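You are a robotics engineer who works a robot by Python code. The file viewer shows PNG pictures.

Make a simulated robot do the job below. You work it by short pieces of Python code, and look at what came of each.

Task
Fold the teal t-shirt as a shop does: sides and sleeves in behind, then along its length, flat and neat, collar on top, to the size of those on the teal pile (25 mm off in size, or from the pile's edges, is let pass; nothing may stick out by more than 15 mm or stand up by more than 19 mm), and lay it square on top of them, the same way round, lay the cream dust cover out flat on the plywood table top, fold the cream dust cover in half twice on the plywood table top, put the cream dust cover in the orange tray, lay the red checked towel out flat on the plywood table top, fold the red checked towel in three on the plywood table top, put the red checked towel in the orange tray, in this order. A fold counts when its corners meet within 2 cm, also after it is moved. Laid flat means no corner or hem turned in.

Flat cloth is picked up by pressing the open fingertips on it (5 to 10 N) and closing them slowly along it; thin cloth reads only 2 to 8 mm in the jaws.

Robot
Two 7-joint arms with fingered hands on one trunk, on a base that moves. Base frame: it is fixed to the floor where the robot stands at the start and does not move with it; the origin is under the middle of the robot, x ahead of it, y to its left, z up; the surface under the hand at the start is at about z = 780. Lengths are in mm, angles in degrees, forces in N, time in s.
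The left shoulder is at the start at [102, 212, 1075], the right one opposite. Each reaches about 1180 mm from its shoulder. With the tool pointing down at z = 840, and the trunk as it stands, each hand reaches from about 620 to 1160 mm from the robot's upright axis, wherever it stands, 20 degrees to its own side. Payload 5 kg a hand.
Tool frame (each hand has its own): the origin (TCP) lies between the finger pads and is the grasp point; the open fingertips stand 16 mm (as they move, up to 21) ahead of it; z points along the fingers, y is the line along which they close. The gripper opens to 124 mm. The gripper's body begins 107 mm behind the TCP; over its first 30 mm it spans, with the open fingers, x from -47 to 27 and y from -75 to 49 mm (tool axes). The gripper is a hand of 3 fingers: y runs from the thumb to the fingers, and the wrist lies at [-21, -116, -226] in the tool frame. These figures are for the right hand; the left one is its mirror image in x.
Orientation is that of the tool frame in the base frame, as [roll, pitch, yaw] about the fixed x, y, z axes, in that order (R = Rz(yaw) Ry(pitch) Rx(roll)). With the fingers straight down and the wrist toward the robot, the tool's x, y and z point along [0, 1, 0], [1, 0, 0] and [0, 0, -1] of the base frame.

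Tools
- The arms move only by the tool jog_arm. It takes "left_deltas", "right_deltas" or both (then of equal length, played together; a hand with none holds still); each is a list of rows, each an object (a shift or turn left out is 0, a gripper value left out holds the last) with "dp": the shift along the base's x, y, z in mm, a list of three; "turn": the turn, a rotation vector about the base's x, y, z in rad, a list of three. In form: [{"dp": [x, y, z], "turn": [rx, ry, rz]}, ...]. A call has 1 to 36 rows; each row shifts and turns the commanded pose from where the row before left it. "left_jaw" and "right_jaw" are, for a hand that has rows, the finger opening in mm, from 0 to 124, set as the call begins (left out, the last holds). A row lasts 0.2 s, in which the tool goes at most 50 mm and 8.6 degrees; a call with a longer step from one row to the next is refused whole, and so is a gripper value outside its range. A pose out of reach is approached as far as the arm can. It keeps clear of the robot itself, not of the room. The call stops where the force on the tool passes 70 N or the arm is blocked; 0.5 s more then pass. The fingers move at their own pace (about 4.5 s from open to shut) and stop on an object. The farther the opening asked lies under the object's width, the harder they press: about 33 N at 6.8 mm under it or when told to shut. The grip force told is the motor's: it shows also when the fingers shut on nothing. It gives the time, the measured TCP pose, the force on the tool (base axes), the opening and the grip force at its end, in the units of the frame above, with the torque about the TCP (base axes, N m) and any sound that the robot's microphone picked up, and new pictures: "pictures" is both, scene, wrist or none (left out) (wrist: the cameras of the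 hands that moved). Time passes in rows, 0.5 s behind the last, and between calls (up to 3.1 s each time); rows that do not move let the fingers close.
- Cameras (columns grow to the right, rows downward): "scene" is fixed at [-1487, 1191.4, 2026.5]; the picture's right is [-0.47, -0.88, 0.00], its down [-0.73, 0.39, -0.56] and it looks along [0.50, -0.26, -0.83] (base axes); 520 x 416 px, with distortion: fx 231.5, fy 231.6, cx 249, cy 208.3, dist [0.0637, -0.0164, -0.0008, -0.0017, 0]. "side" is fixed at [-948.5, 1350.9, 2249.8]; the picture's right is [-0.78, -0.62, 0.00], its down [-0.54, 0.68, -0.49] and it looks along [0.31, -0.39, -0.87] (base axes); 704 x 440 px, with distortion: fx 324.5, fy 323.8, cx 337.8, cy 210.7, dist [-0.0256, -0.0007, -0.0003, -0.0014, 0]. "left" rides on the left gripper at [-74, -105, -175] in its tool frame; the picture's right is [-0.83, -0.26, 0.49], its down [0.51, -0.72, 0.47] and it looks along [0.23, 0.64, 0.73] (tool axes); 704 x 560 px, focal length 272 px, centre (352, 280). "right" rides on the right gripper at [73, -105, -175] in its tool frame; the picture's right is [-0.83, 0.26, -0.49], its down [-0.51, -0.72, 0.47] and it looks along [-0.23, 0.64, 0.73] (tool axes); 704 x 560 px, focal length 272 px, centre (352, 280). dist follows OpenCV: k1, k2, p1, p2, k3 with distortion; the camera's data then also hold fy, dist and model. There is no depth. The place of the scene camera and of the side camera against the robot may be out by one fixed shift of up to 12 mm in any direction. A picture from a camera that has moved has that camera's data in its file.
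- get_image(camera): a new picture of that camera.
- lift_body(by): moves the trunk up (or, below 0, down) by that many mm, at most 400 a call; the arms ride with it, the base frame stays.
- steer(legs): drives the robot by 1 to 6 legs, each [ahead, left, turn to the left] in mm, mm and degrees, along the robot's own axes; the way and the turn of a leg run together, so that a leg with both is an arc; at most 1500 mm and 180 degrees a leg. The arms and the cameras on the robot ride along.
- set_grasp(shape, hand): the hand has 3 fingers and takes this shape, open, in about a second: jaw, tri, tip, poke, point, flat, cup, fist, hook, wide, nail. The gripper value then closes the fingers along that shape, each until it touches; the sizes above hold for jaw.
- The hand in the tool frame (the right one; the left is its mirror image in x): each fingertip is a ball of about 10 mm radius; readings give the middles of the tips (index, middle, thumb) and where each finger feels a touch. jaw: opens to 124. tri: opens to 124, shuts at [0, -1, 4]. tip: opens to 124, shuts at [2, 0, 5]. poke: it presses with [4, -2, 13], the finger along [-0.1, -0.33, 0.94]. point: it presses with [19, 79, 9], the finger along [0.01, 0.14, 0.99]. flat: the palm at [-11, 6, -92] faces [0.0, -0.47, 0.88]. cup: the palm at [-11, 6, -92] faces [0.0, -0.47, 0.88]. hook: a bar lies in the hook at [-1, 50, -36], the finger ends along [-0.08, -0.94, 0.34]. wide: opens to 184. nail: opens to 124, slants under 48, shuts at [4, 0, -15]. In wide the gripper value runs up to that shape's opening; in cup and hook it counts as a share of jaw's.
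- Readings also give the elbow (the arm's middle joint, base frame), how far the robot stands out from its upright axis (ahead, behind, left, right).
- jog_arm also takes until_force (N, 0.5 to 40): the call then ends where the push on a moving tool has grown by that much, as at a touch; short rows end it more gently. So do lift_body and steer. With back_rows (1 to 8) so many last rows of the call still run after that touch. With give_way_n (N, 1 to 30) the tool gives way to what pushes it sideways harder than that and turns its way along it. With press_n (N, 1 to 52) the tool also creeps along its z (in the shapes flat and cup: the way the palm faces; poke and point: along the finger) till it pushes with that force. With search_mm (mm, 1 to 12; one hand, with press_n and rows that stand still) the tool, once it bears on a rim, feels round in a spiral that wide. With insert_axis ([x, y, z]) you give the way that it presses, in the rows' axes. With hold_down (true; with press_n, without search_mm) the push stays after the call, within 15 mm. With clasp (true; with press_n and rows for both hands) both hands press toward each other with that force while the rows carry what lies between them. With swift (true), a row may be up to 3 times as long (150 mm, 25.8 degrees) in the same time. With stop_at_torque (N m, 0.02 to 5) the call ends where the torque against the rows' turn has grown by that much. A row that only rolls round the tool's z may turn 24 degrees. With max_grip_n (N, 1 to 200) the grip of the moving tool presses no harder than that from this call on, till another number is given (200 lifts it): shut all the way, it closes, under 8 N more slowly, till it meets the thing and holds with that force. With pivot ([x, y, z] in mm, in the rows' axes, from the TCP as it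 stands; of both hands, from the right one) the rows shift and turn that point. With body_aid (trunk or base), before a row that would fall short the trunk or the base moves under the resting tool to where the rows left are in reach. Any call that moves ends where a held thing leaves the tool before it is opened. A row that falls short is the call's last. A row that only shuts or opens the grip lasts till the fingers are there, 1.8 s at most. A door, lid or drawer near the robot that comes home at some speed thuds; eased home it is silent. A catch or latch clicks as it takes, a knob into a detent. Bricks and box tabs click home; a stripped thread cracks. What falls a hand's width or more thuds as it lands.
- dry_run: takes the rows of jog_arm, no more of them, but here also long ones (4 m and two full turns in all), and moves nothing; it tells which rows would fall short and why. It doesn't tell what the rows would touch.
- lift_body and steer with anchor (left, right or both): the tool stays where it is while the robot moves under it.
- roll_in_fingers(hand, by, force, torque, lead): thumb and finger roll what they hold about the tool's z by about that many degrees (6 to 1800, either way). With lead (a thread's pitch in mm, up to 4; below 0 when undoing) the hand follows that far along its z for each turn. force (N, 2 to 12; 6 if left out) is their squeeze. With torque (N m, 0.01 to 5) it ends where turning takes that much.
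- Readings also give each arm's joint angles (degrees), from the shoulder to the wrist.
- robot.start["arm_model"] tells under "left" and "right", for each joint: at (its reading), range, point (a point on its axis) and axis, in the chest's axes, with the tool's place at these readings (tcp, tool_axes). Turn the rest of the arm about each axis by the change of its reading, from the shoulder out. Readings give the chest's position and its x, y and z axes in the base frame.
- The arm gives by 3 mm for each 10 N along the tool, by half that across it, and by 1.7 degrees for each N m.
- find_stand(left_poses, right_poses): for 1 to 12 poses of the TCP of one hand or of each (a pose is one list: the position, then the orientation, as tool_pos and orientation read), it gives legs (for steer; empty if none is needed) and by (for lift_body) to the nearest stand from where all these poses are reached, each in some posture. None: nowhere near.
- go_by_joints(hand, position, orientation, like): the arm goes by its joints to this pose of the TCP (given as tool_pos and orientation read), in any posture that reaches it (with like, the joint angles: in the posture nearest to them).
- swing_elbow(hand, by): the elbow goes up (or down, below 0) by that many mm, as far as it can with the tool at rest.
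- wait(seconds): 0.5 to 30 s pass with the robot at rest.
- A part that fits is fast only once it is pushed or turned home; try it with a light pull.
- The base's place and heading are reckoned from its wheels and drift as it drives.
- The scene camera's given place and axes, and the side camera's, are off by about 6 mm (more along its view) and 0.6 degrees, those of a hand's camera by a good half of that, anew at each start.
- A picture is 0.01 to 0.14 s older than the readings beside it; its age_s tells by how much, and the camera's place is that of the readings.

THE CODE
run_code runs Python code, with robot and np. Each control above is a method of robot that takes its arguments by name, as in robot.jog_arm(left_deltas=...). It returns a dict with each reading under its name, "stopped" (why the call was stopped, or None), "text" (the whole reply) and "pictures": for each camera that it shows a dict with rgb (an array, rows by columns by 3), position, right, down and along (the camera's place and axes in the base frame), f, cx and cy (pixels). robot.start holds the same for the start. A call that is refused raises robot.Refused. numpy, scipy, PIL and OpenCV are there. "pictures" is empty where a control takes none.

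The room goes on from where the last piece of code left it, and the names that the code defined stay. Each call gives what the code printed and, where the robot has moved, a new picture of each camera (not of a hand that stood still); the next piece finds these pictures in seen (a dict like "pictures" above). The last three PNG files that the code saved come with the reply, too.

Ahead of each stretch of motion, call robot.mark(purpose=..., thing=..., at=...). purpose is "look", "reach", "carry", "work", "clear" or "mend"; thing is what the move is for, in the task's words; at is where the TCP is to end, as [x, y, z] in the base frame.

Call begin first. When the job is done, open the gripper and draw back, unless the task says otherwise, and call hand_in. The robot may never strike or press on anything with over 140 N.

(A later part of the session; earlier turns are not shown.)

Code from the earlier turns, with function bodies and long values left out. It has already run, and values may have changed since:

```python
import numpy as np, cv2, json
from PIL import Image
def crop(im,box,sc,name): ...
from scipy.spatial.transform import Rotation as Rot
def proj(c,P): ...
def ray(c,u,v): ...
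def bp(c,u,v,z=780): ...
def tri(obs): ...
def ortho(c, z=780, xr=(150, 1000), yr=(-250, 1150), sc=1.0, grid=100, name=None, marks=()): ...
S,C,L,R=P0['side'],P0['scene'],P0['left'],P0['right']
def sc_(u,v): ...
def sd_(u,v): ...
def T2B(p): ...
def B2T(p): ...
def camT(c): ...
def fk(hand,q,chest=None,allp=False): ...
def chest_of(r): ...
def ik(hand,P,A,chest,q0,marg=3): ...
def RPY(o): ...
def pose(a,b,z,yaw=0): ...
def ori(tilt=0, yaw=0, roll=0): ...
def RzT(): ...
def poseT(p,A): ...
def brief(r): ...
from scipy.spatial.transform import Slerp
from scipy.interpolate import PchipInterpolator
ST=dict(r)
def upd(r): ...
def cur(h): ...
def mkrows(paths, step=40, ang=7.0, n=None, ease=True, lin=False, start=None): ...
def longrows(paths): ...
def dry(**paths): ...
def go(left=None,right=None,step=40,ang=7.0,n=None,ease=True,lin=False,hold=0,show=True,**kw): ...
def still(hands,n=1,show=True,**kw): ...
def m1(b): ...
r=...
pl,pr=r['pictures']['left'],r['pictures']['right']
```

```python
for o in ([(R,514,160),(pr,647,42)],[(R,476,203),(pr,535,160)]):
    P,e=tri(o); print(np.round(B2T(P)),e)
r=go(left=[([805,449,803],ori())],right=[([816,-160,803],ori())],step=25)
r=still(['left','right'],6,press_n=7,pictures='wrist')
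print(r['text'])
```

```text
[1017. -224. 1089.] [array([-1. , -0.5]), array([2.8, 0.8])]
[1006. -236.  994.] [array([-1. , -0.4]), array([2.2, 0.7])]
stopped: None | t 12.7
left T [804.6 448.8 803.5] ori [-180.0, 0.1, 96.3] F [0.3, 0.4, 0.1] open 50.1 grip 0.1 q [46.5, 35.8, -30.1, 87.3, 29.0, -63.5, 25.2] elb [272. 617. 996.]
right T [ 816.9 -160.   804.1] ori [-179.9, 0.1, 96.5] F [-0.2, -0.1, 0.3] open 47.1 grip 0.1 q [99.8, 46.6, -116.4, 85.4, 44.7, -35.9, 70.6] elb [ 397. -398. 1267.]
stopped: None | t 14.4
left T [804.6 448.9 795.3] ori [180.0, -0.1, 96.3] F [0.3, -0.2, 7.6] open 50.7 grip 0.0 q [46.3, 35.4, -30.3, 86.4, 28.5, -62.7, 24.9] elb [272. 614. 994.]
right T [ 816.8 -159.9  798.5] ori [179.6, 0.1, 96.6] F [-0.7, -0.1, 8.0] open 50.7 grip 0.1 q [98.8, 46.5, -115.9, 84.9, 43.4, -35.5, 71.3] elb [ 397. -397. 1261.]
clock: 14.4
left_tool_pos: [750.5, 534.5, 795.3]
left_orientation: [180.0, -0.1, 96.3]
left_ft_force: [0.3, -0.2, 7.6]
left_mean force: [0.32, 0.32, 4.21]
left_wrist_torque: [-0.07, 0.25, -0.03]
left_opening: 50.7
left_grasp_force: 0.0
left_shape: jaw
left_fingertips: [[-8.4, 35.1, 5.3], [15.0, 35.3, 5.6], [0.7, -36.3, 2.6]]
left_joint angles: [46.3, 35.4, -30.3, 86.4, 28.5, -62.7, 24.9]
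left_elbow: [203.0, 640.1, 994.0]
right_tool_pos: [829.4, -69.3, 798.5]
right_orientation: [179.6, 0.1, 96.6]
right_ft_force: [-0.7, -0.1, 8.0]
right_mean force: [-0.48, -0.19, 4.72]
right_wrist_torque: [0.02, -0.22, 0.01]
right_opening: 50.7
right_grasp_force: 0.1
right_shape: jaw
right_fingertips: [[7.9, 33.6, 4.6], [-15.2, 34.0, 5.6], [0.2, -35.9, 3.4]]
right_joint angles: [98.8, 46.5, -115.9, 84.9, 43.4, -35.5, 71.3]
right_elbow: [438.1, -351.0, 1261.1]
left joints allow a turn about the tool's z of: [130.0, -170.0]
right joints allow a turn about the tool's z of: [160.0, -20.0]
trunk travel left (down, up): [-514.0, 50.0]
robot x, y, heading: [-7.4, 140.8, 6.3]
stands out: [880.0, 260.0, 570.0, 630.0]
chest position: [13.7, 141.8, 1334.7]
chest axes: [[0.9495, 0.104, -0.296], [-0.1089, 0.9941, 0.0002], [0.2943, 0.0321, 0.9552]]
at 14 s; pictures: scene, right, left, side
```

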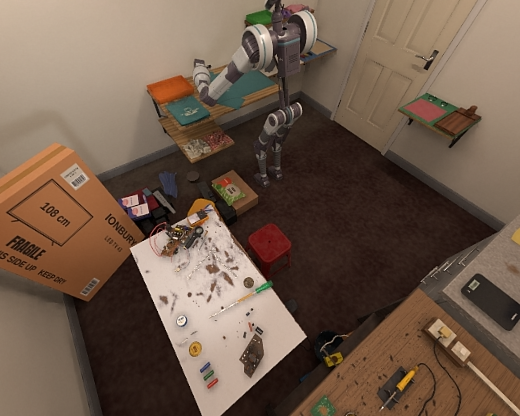

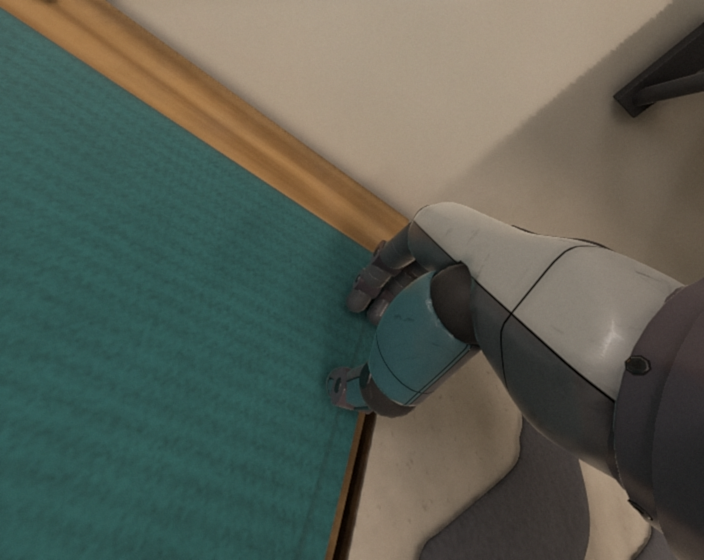

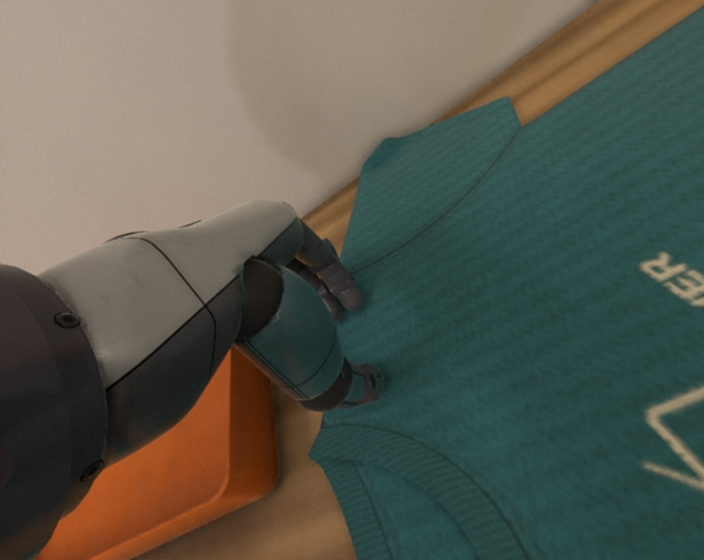

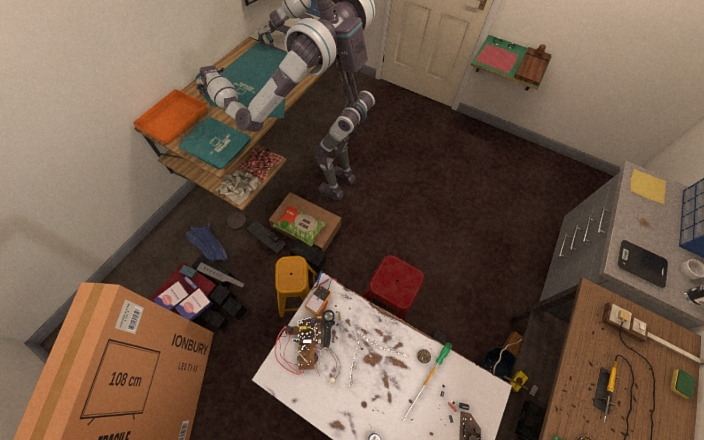

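```python
robot.mark(purpose='work',thing='teal t-shirt',at=list(T2B([805,449,795])))
r=go(left=[([804.6,448.9,795.3],ori(-1))],right=[([816.8,-159.9,798.5],ori(0.3))],n=2,hold=9,press_n=7,left_jaw=0,right_jaw=0,pictures='wrist')
print(r['text'])
crop(r['pictures']['left']['rgb'],(260,230,480,460),4,'a.png');crop(r['pictures']['right']['rgb'],(230,230,450,460),4,'b.png')
```

```text
stopped: None | t 17.1
left T [805.2 449.  795.7] ori [-179.3, 0.2, 96.4] F [-1.4, -1.0, 7.6] open 0.0 grip 33.3 q [46.7, 35.3, -30.3, 86.0, 29.2, -63.3, 24.6] elb [275. 613. 995.]
right T [ 816.6 -159.2  799.4] ori [-179.9, 0.1, 96.5] F [-0.5, 0.7, 4.9] open 0.0 grip 33.0 q [99.1, 46.4, -116.1, 84.9, 44.4, -35.7, 70.7] elb [ 398. -396. 1262.]
clock: 17.1
left_tool_pos: [751.1, 534.7, 795.7]
left_orientation: [-179.3, 0.2, 96.4]
left_ft_force: [-1.4, -1.0, 7.6]
left_mean force: [0.03, -0.03, 6.77]
left_wrist_torque: [-0.11, 0.03, -0.04]
left_opening: 0.0
left_grasp_force: 33.3
left_shape: jaw
left_fingertips: [[-8.7, 6.0, 4.9], [17.8, 0.8, 3.9], [-0.3, -13.5, 4.0]]
left_joint angles: [46.7, 35.3, -30.3, 86.0, 29.2, -63.3, 24.6]
left_elbow: [206.1, 639.0, 994.9]
right_tool_pos: [829.1, -68.6, 799.4]
right_orientation: [-179.9, 0.1, 96.5]
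right_ft_force: [-0.5, 0.7, 4.9]
right_mean force: [0.03, 0.5, 6.81]
right_wrist_torque: [0.0, 0.03, 0.0]
right_opening: 0.0
right_grasp_force: 33.0
right_shape: jaw
right_fingertips: [[8.4, 4.4, 4.8], [-15.3, 4.9, 4.5], [0.7, -16.1, 3.8]]
right_joint angles: [99.1, 46.4, -116.1, 84.9, 44.4, -35.7, 70.7]
right_elbow: [439.2, -350.2, 1262.1]
left joints allow a turn about the tool's z of: [130.0, -160.0]
right joints allow a turn about the tool's z of: [160.0, -20.0]
trunk travel left (down, up): [-514.0, 50.0]
robot x, y, heading: [-7.4, 140.8, 6.4]
stands out: [860.0, 260.0, 570.0, 630.0]
chest position: [14.0, 142.2, 1334.6]
chest axes: [[0.9494, 0.1041, -0.2965], [-0.109, 0.994, -0.0001], [0.2947, 0.0324, 0.955]]
at 17 s; pictures: scene, right, left, side, a.png, b.png
```

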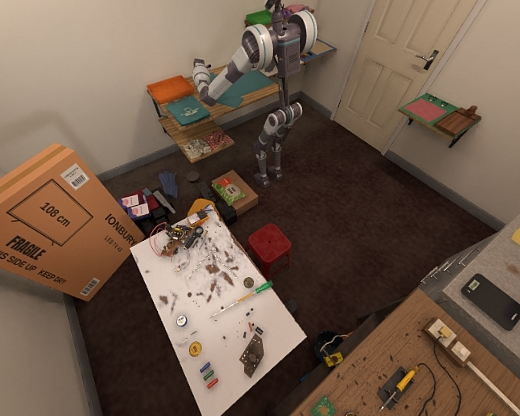

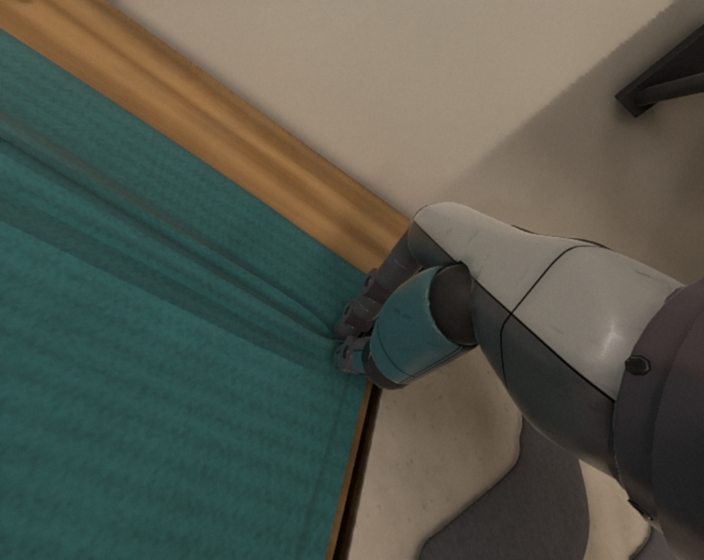

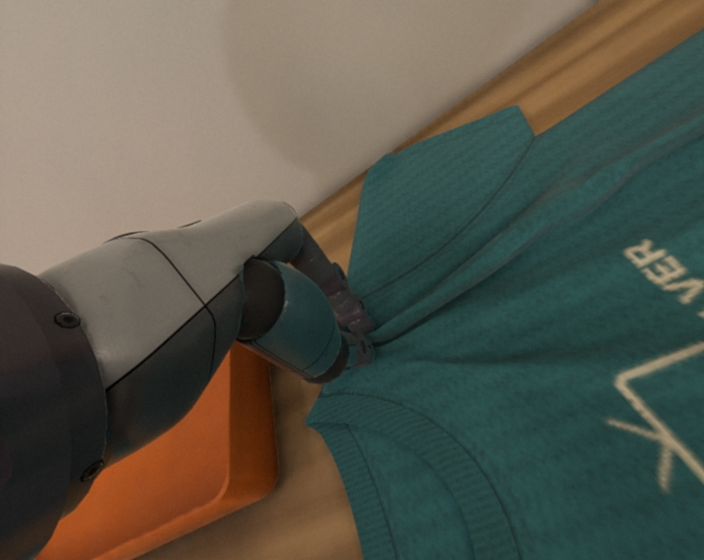

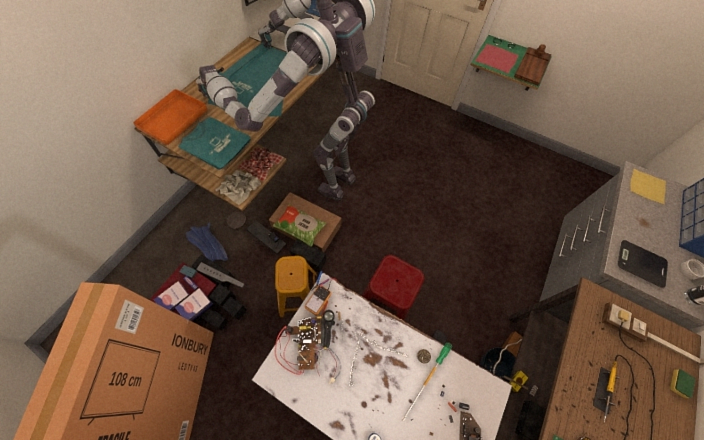

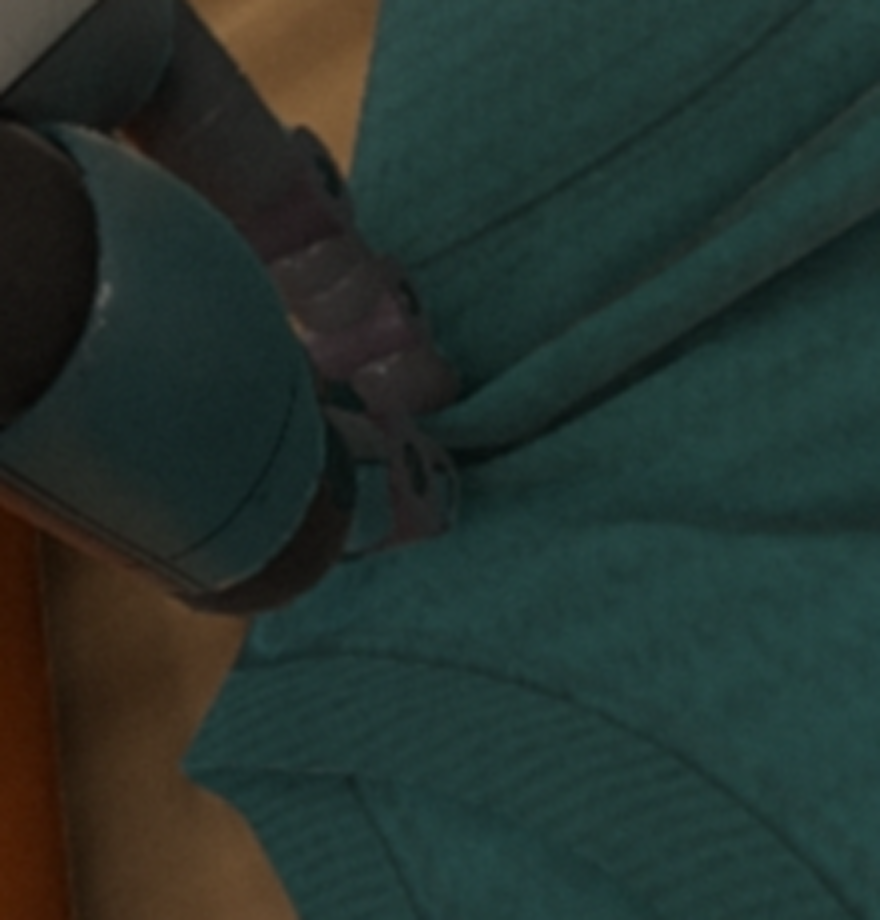

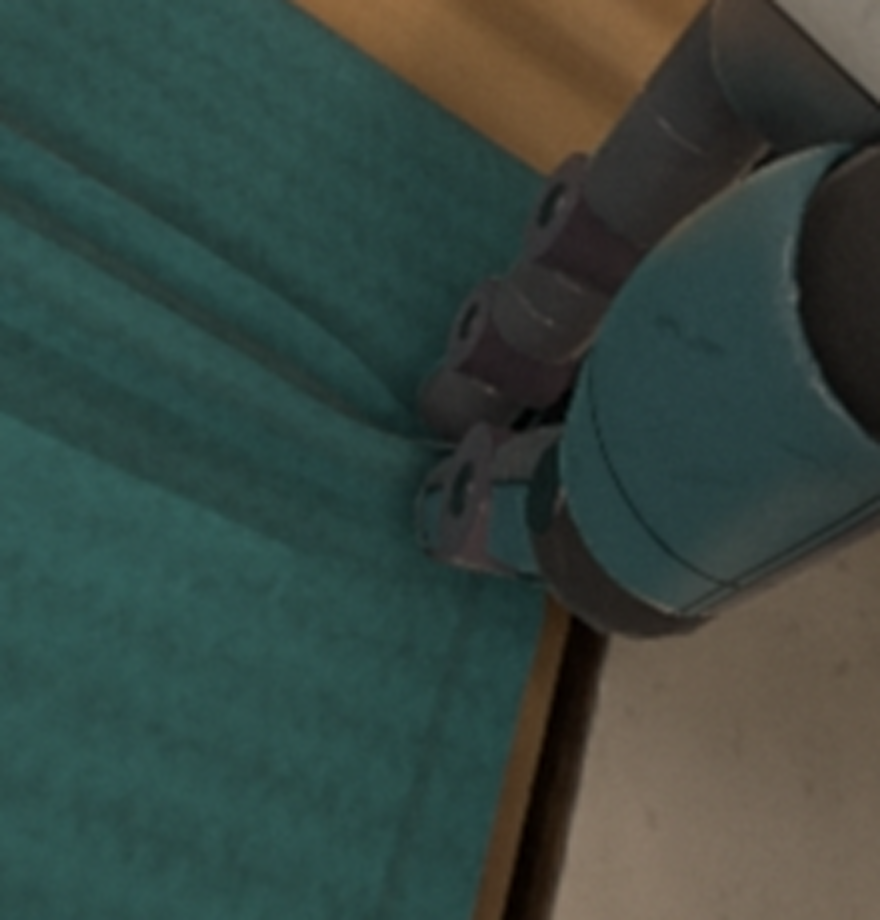

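```python
r=go(left=[([803,450,830],ori(0)),([790,458,930],ori(5))],right=[([814,-159.5,832],ori(0)),([798,-152,933],ori(5))],step=22,pictures='wrist')
print(r['left_fingertips'],r['right_fingertips'])
crop(r['pictures']['left']['rgb'],(260,230,480,460),4,'a.png');crop(r['pictures']['right']['rgb'],(230,230,450,460),4,'b.png')
```

```text
stopped: None | t 19.8
left T [790.2 457.7 925.1] ori [175.3, -0.2, 96.4] F [0.2, -0.6, -0.8] open 0.0 grip 33.2 q [47.6, 40.8, -26.0, 100.1, 30.9, -71.3, 27.8] elb [ 266.  652. 1023.]
right T [ 798.1 -152.8  929. ] ori [175.2, 0.1, 96.0] F [-0.2, 0.7, -0.8] open 0.0 grip 32.6 q [108.1, 54.2, -113.8, 99.8, 42.7, -44.6, 72.3] elb [ 357. -441. 1318.]
[[-9.0, 5.8, 5.7], [18.5, 0.9, 3.0], [-0.3, -13.5, 4.0]] [[8.4, 4.4, 4.8], [-15.3, 4.9, 4.5], [0.7, -16.1, 3.8]]
at 20 s; pictures: scene, right, left, side, a.png, b.png
```

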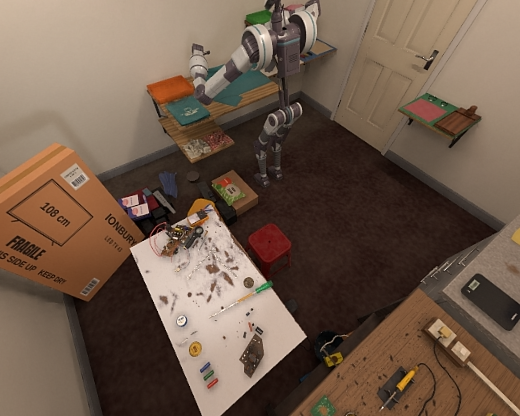

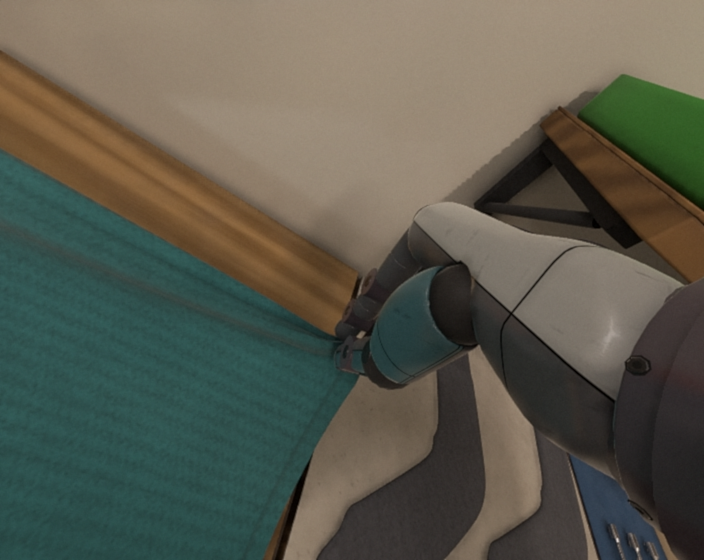

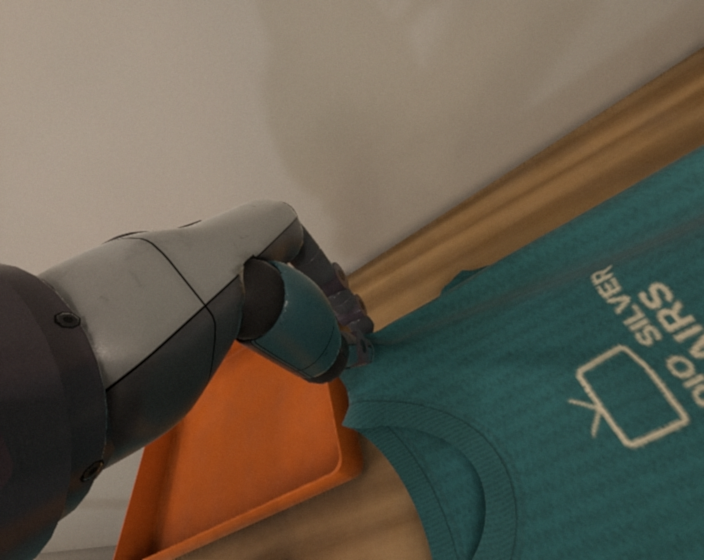

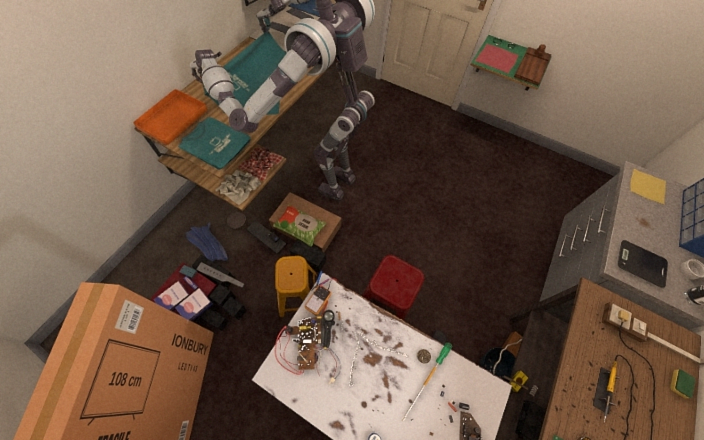

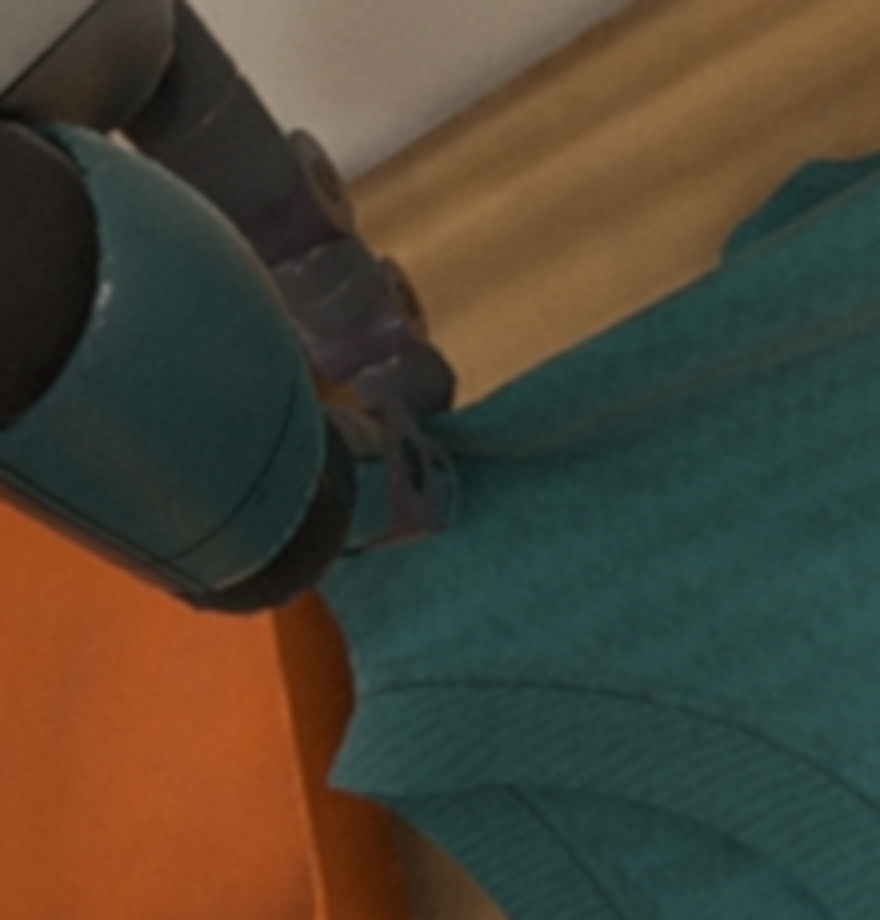

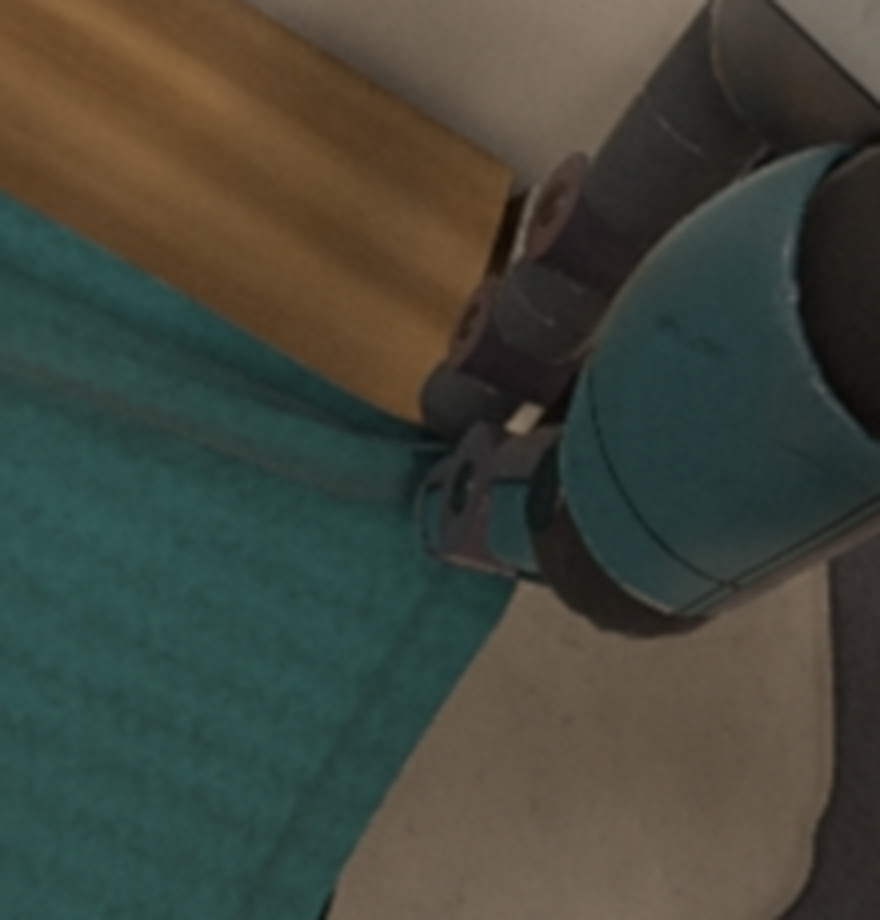

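```python
brief(ST)
robot.mark(purpose='work',thing='teal t-shirt',at=list(T2B([880,475,1315])))
r=go(left=[([780,472,1050],ori(12)),([810,478,1210],ori(22)),([875,478,1315],ori(28))],right=[([786,-139,1054],ori(12)),([816,-133,1214],ori(22)),([881,-133,1319],ori(28))],step=28,hold=3,pictures='wrist')
crop(robot.get_image('side')['pictures']['side']['rgb'],(120,0,420,220),4,'a.png')
crop(robot.get_image('scene')['pictures']['scene']['rgb'],(130,0,350,170),5,'b.png')
```

```text
stopped: None | t 19.8
left T [790.2 457.7 925.1] ori [175.3, -0.2, 96.4] F [0.2, -0.6, -0.8] open 0.0 grip 33.2 q [47.6, 40.8, -26.0, 100.1, 30.9, -71.3, 27.8] elb [ 266.  652. 1023.]
right T [ 798.1 -152.8  929. ] ori [175.2, 0.1, 96.0] F [-0.2, 0.7, -0.8] open 0.0 grip 32.6 q [108.1, 54.2, -113.8, 99.8, 42.7, -44.6, 72.3] elb [ 357. -441. 1318.]
stopped: None | t 24.8
left T [ 875.3  478.3 1314.6] ori [151.8, -0.2, 96.0] F [0.2, -0.7, -0.6] open 0.0 grip 33.0 q [74.5, 40.1, -21.2, 100.0, 34.1, -76.9, 22.9] elb [ 384.  649. 1152.]
right T [ 881.  -132.5 1318.4] ori [152.0, -0.2, 96.4] F [0.3, 1.3, -2.0] open 0.0 grip 33.1 q [129.6, 54.6, -103.3, 100.8, 48.6, -51.4, 64.5] elb [ 336. -441. 1436.]
Traceback (most recent call last):
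  File "code12", line 5, in <module>
    crop(robot.get_image('side')['pictures']['side']['rgb'],(120,0,420,220),4,'a.png')
         ~~~~~~~~~~~~~~~^^^^^^^^
TypeError: Robot.__getattr__.<locals>.call() takes 0 positional arguments but 1 was given
at 25 s; pictures: scene, right, left, side
```

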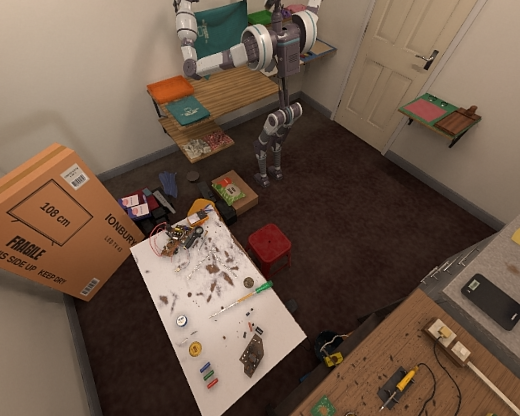

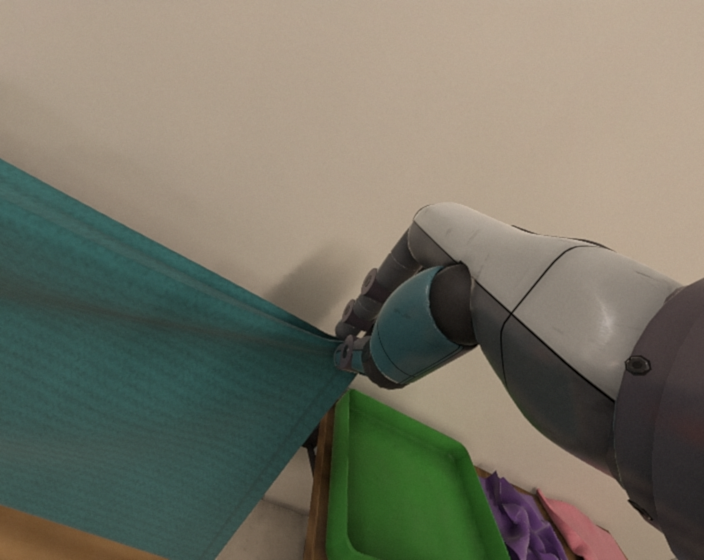

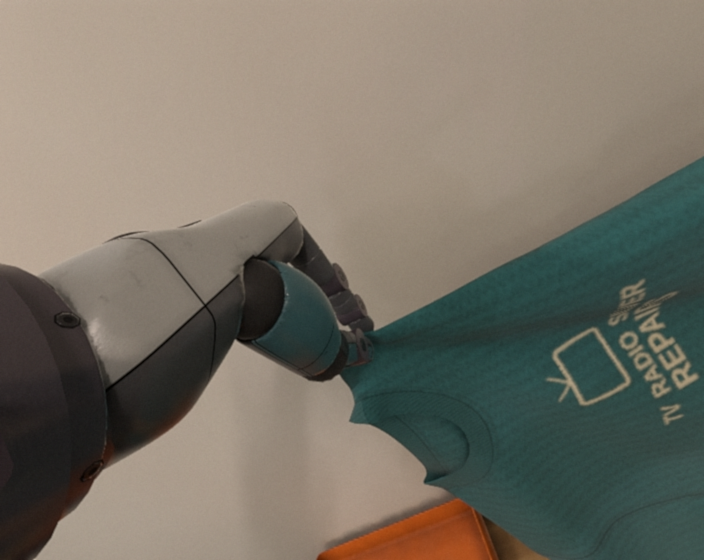

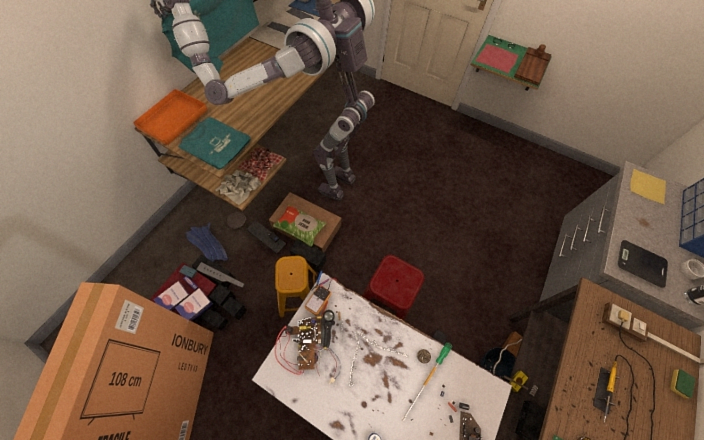

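```python
def img(c): return robot.get_image(camera=c)['pictures'][c]
def avg(c,n=4):
    ps=[img(c) for i in range(n)]; d=dict(ps[0]); d['rgb']=np.mean([p['rgb'] for p in ps],0).round().astype(np.uint8); return d
sd=avg('side'); sn=avg('scene')
crop(sd['rgb'],(120,0,340,150),5,'a.png')
crop(sn['rgb'],(140,0,300,130),7,'b.png')
def front(c,a,yr=(-300,650),zr=(750,1400),sc=1.4,name='c.png'):
    c=camT(c); W=int((yr[1]-yr[0])*sc);H=int((zr[1]-zr[0])*sc)
    Y,Z=np.meshgrid(yr[1]-(np.arange(W)+.5)/sc, zr[1]-(np.arange(H)+.5)/sc)
    uv=proj(c,np.stack([np.full_like(Y,a),Y,Z],-1)).astype(np.float32)
    im=cv2.remap(c['rgb'],uv[...,0],uv[...,1],cv2.INTER_CUBIC)
    for z in range(int(np.ceil(zr[0]/100)*100),zr[1],100):
        q=int((zr[1]-z)*sc); cv2.line(im,(0,q),(W,q),(160,160,160),1); cv2.putText(im,str(z),(2,q-2),0,0.45,(255,255,0),1)
    for y in range(int(np.ceil(yr[0]/100)*100),yr[1],100):
        q=int((yr[1]-y)*sc); cv2.line(im,(q,0),(q,H),(160,160,160),1); cv2.putText(im,str(y),(q+2,12),0,0.45,(255,255,0),1)
    Image.fromarray(im).save(name)
front(sd,895)
```

```text
at 28 s; pictures: a.png, b.png, c.png
```

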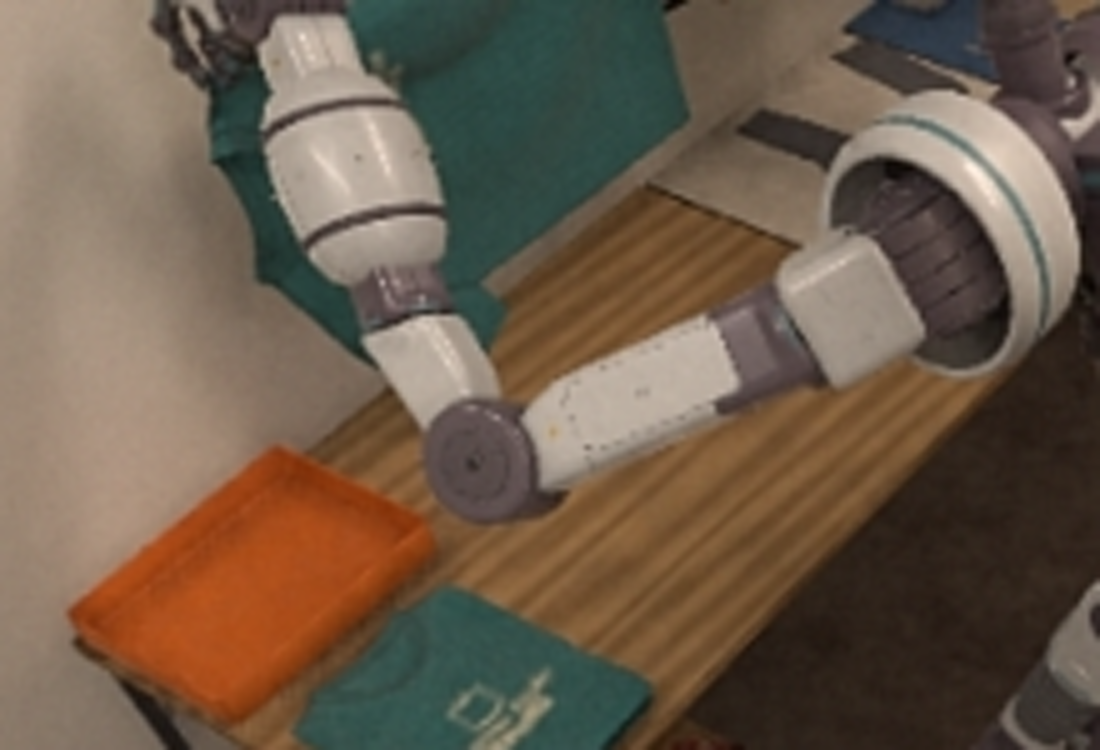

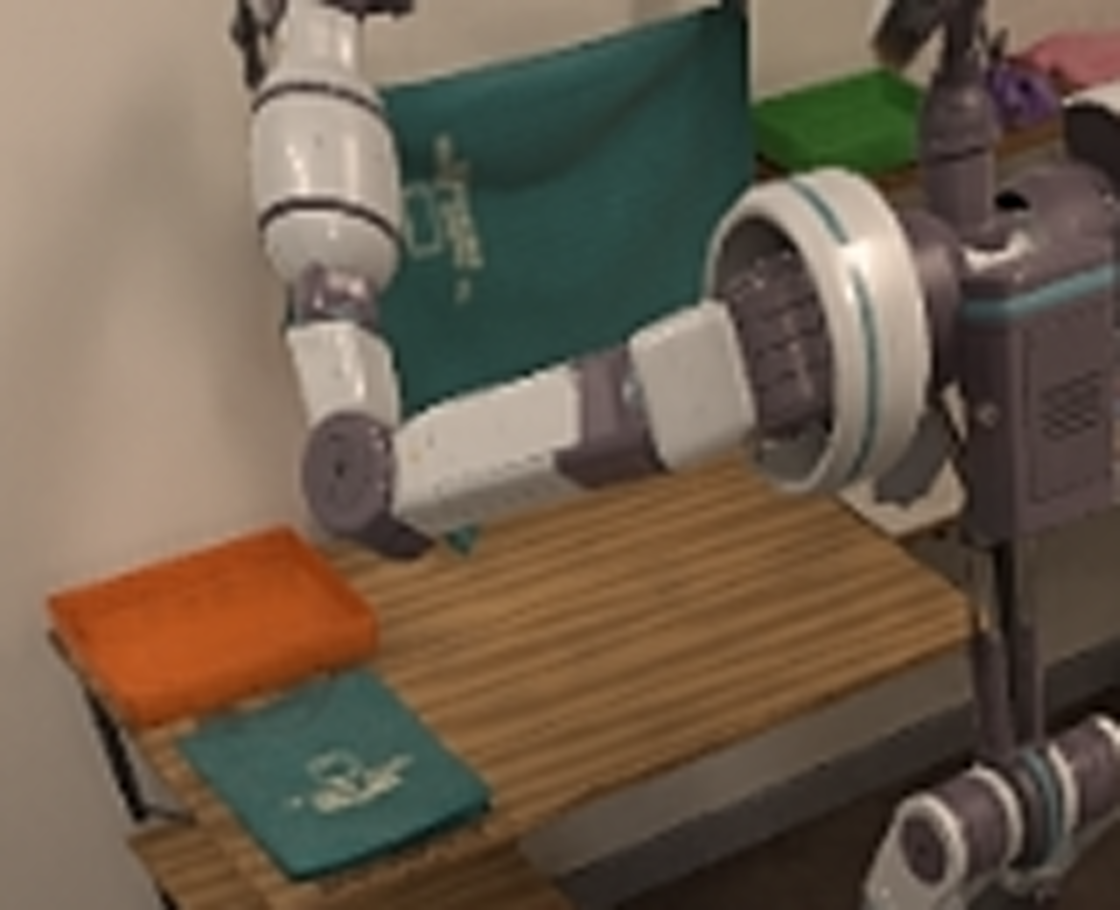

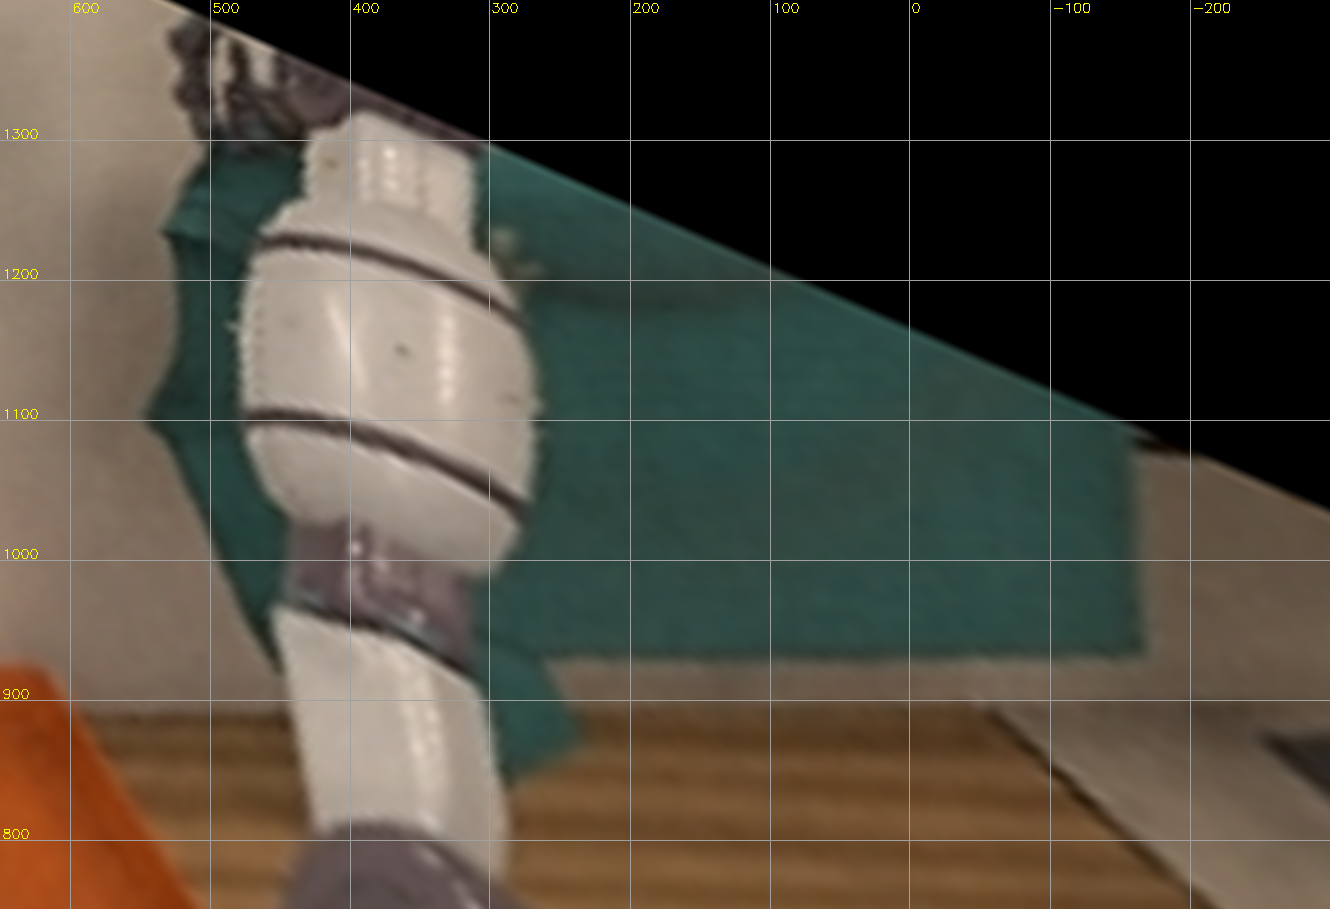

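```python
robot.mark(purpose='work',thing='teal t-shirt',at=list(T2B([385,480,812])))
pts=[(890,1305,28),(868,1290,28),(760,1195,28),(630,1068,28),(500,935,30),(415,845,30),(383,812,30)]
r=go(left=[([a,480,z],ori(t)) for a,z,t in pts],right=[([a+4,-134,z+4],ori(t)) for a,z,t in pts],step=24,hold=1,pictures='wrist')
pl,pr=r['pictures']['left'],r['pictures']['right']
def both(name='a.png',xr=(280,1050),yr=(-250,650),sc=1.5,z=783,split=None,pl_=None,pr_=None,grid=50):
    a=ortho(camT(pl_ or pl),z=z,xr=xr,yr=yr,sc=sc,grid=grid);b=ortho(camT(pr_ or pr),z=z,xr=xr,yr=yr,sc=sc,grid=grid)
    Image.fromarray(a).save(name);Image.fromarray(b).save('r_'+name)
both()
```

```text
stopped: None | t 34.9
left T [383.2 480.  811.7] ori [150.1, -0.1, 96.2] F [0.7, -0.1, 0.0] open 0.0 grip 33.1 q [-34.0, 26.7, 10.5, 134.2, -8.2, -19.5, 36.1] elb [-259.  572. 1036.]
right T [ 387.2 -134.5  815.9] ori [150.1, 0.3, 96.4] F [0.8, 1.0, -1.5] open 0.0 grip 32.9 q [63.0, 73.5, -120.2, 137.1, -51.1, -77.9, 117.0] elb [ 156. -522. 1202.]
at 35 s; pictures: scene, right, left, side, a.png, r_a.png
```

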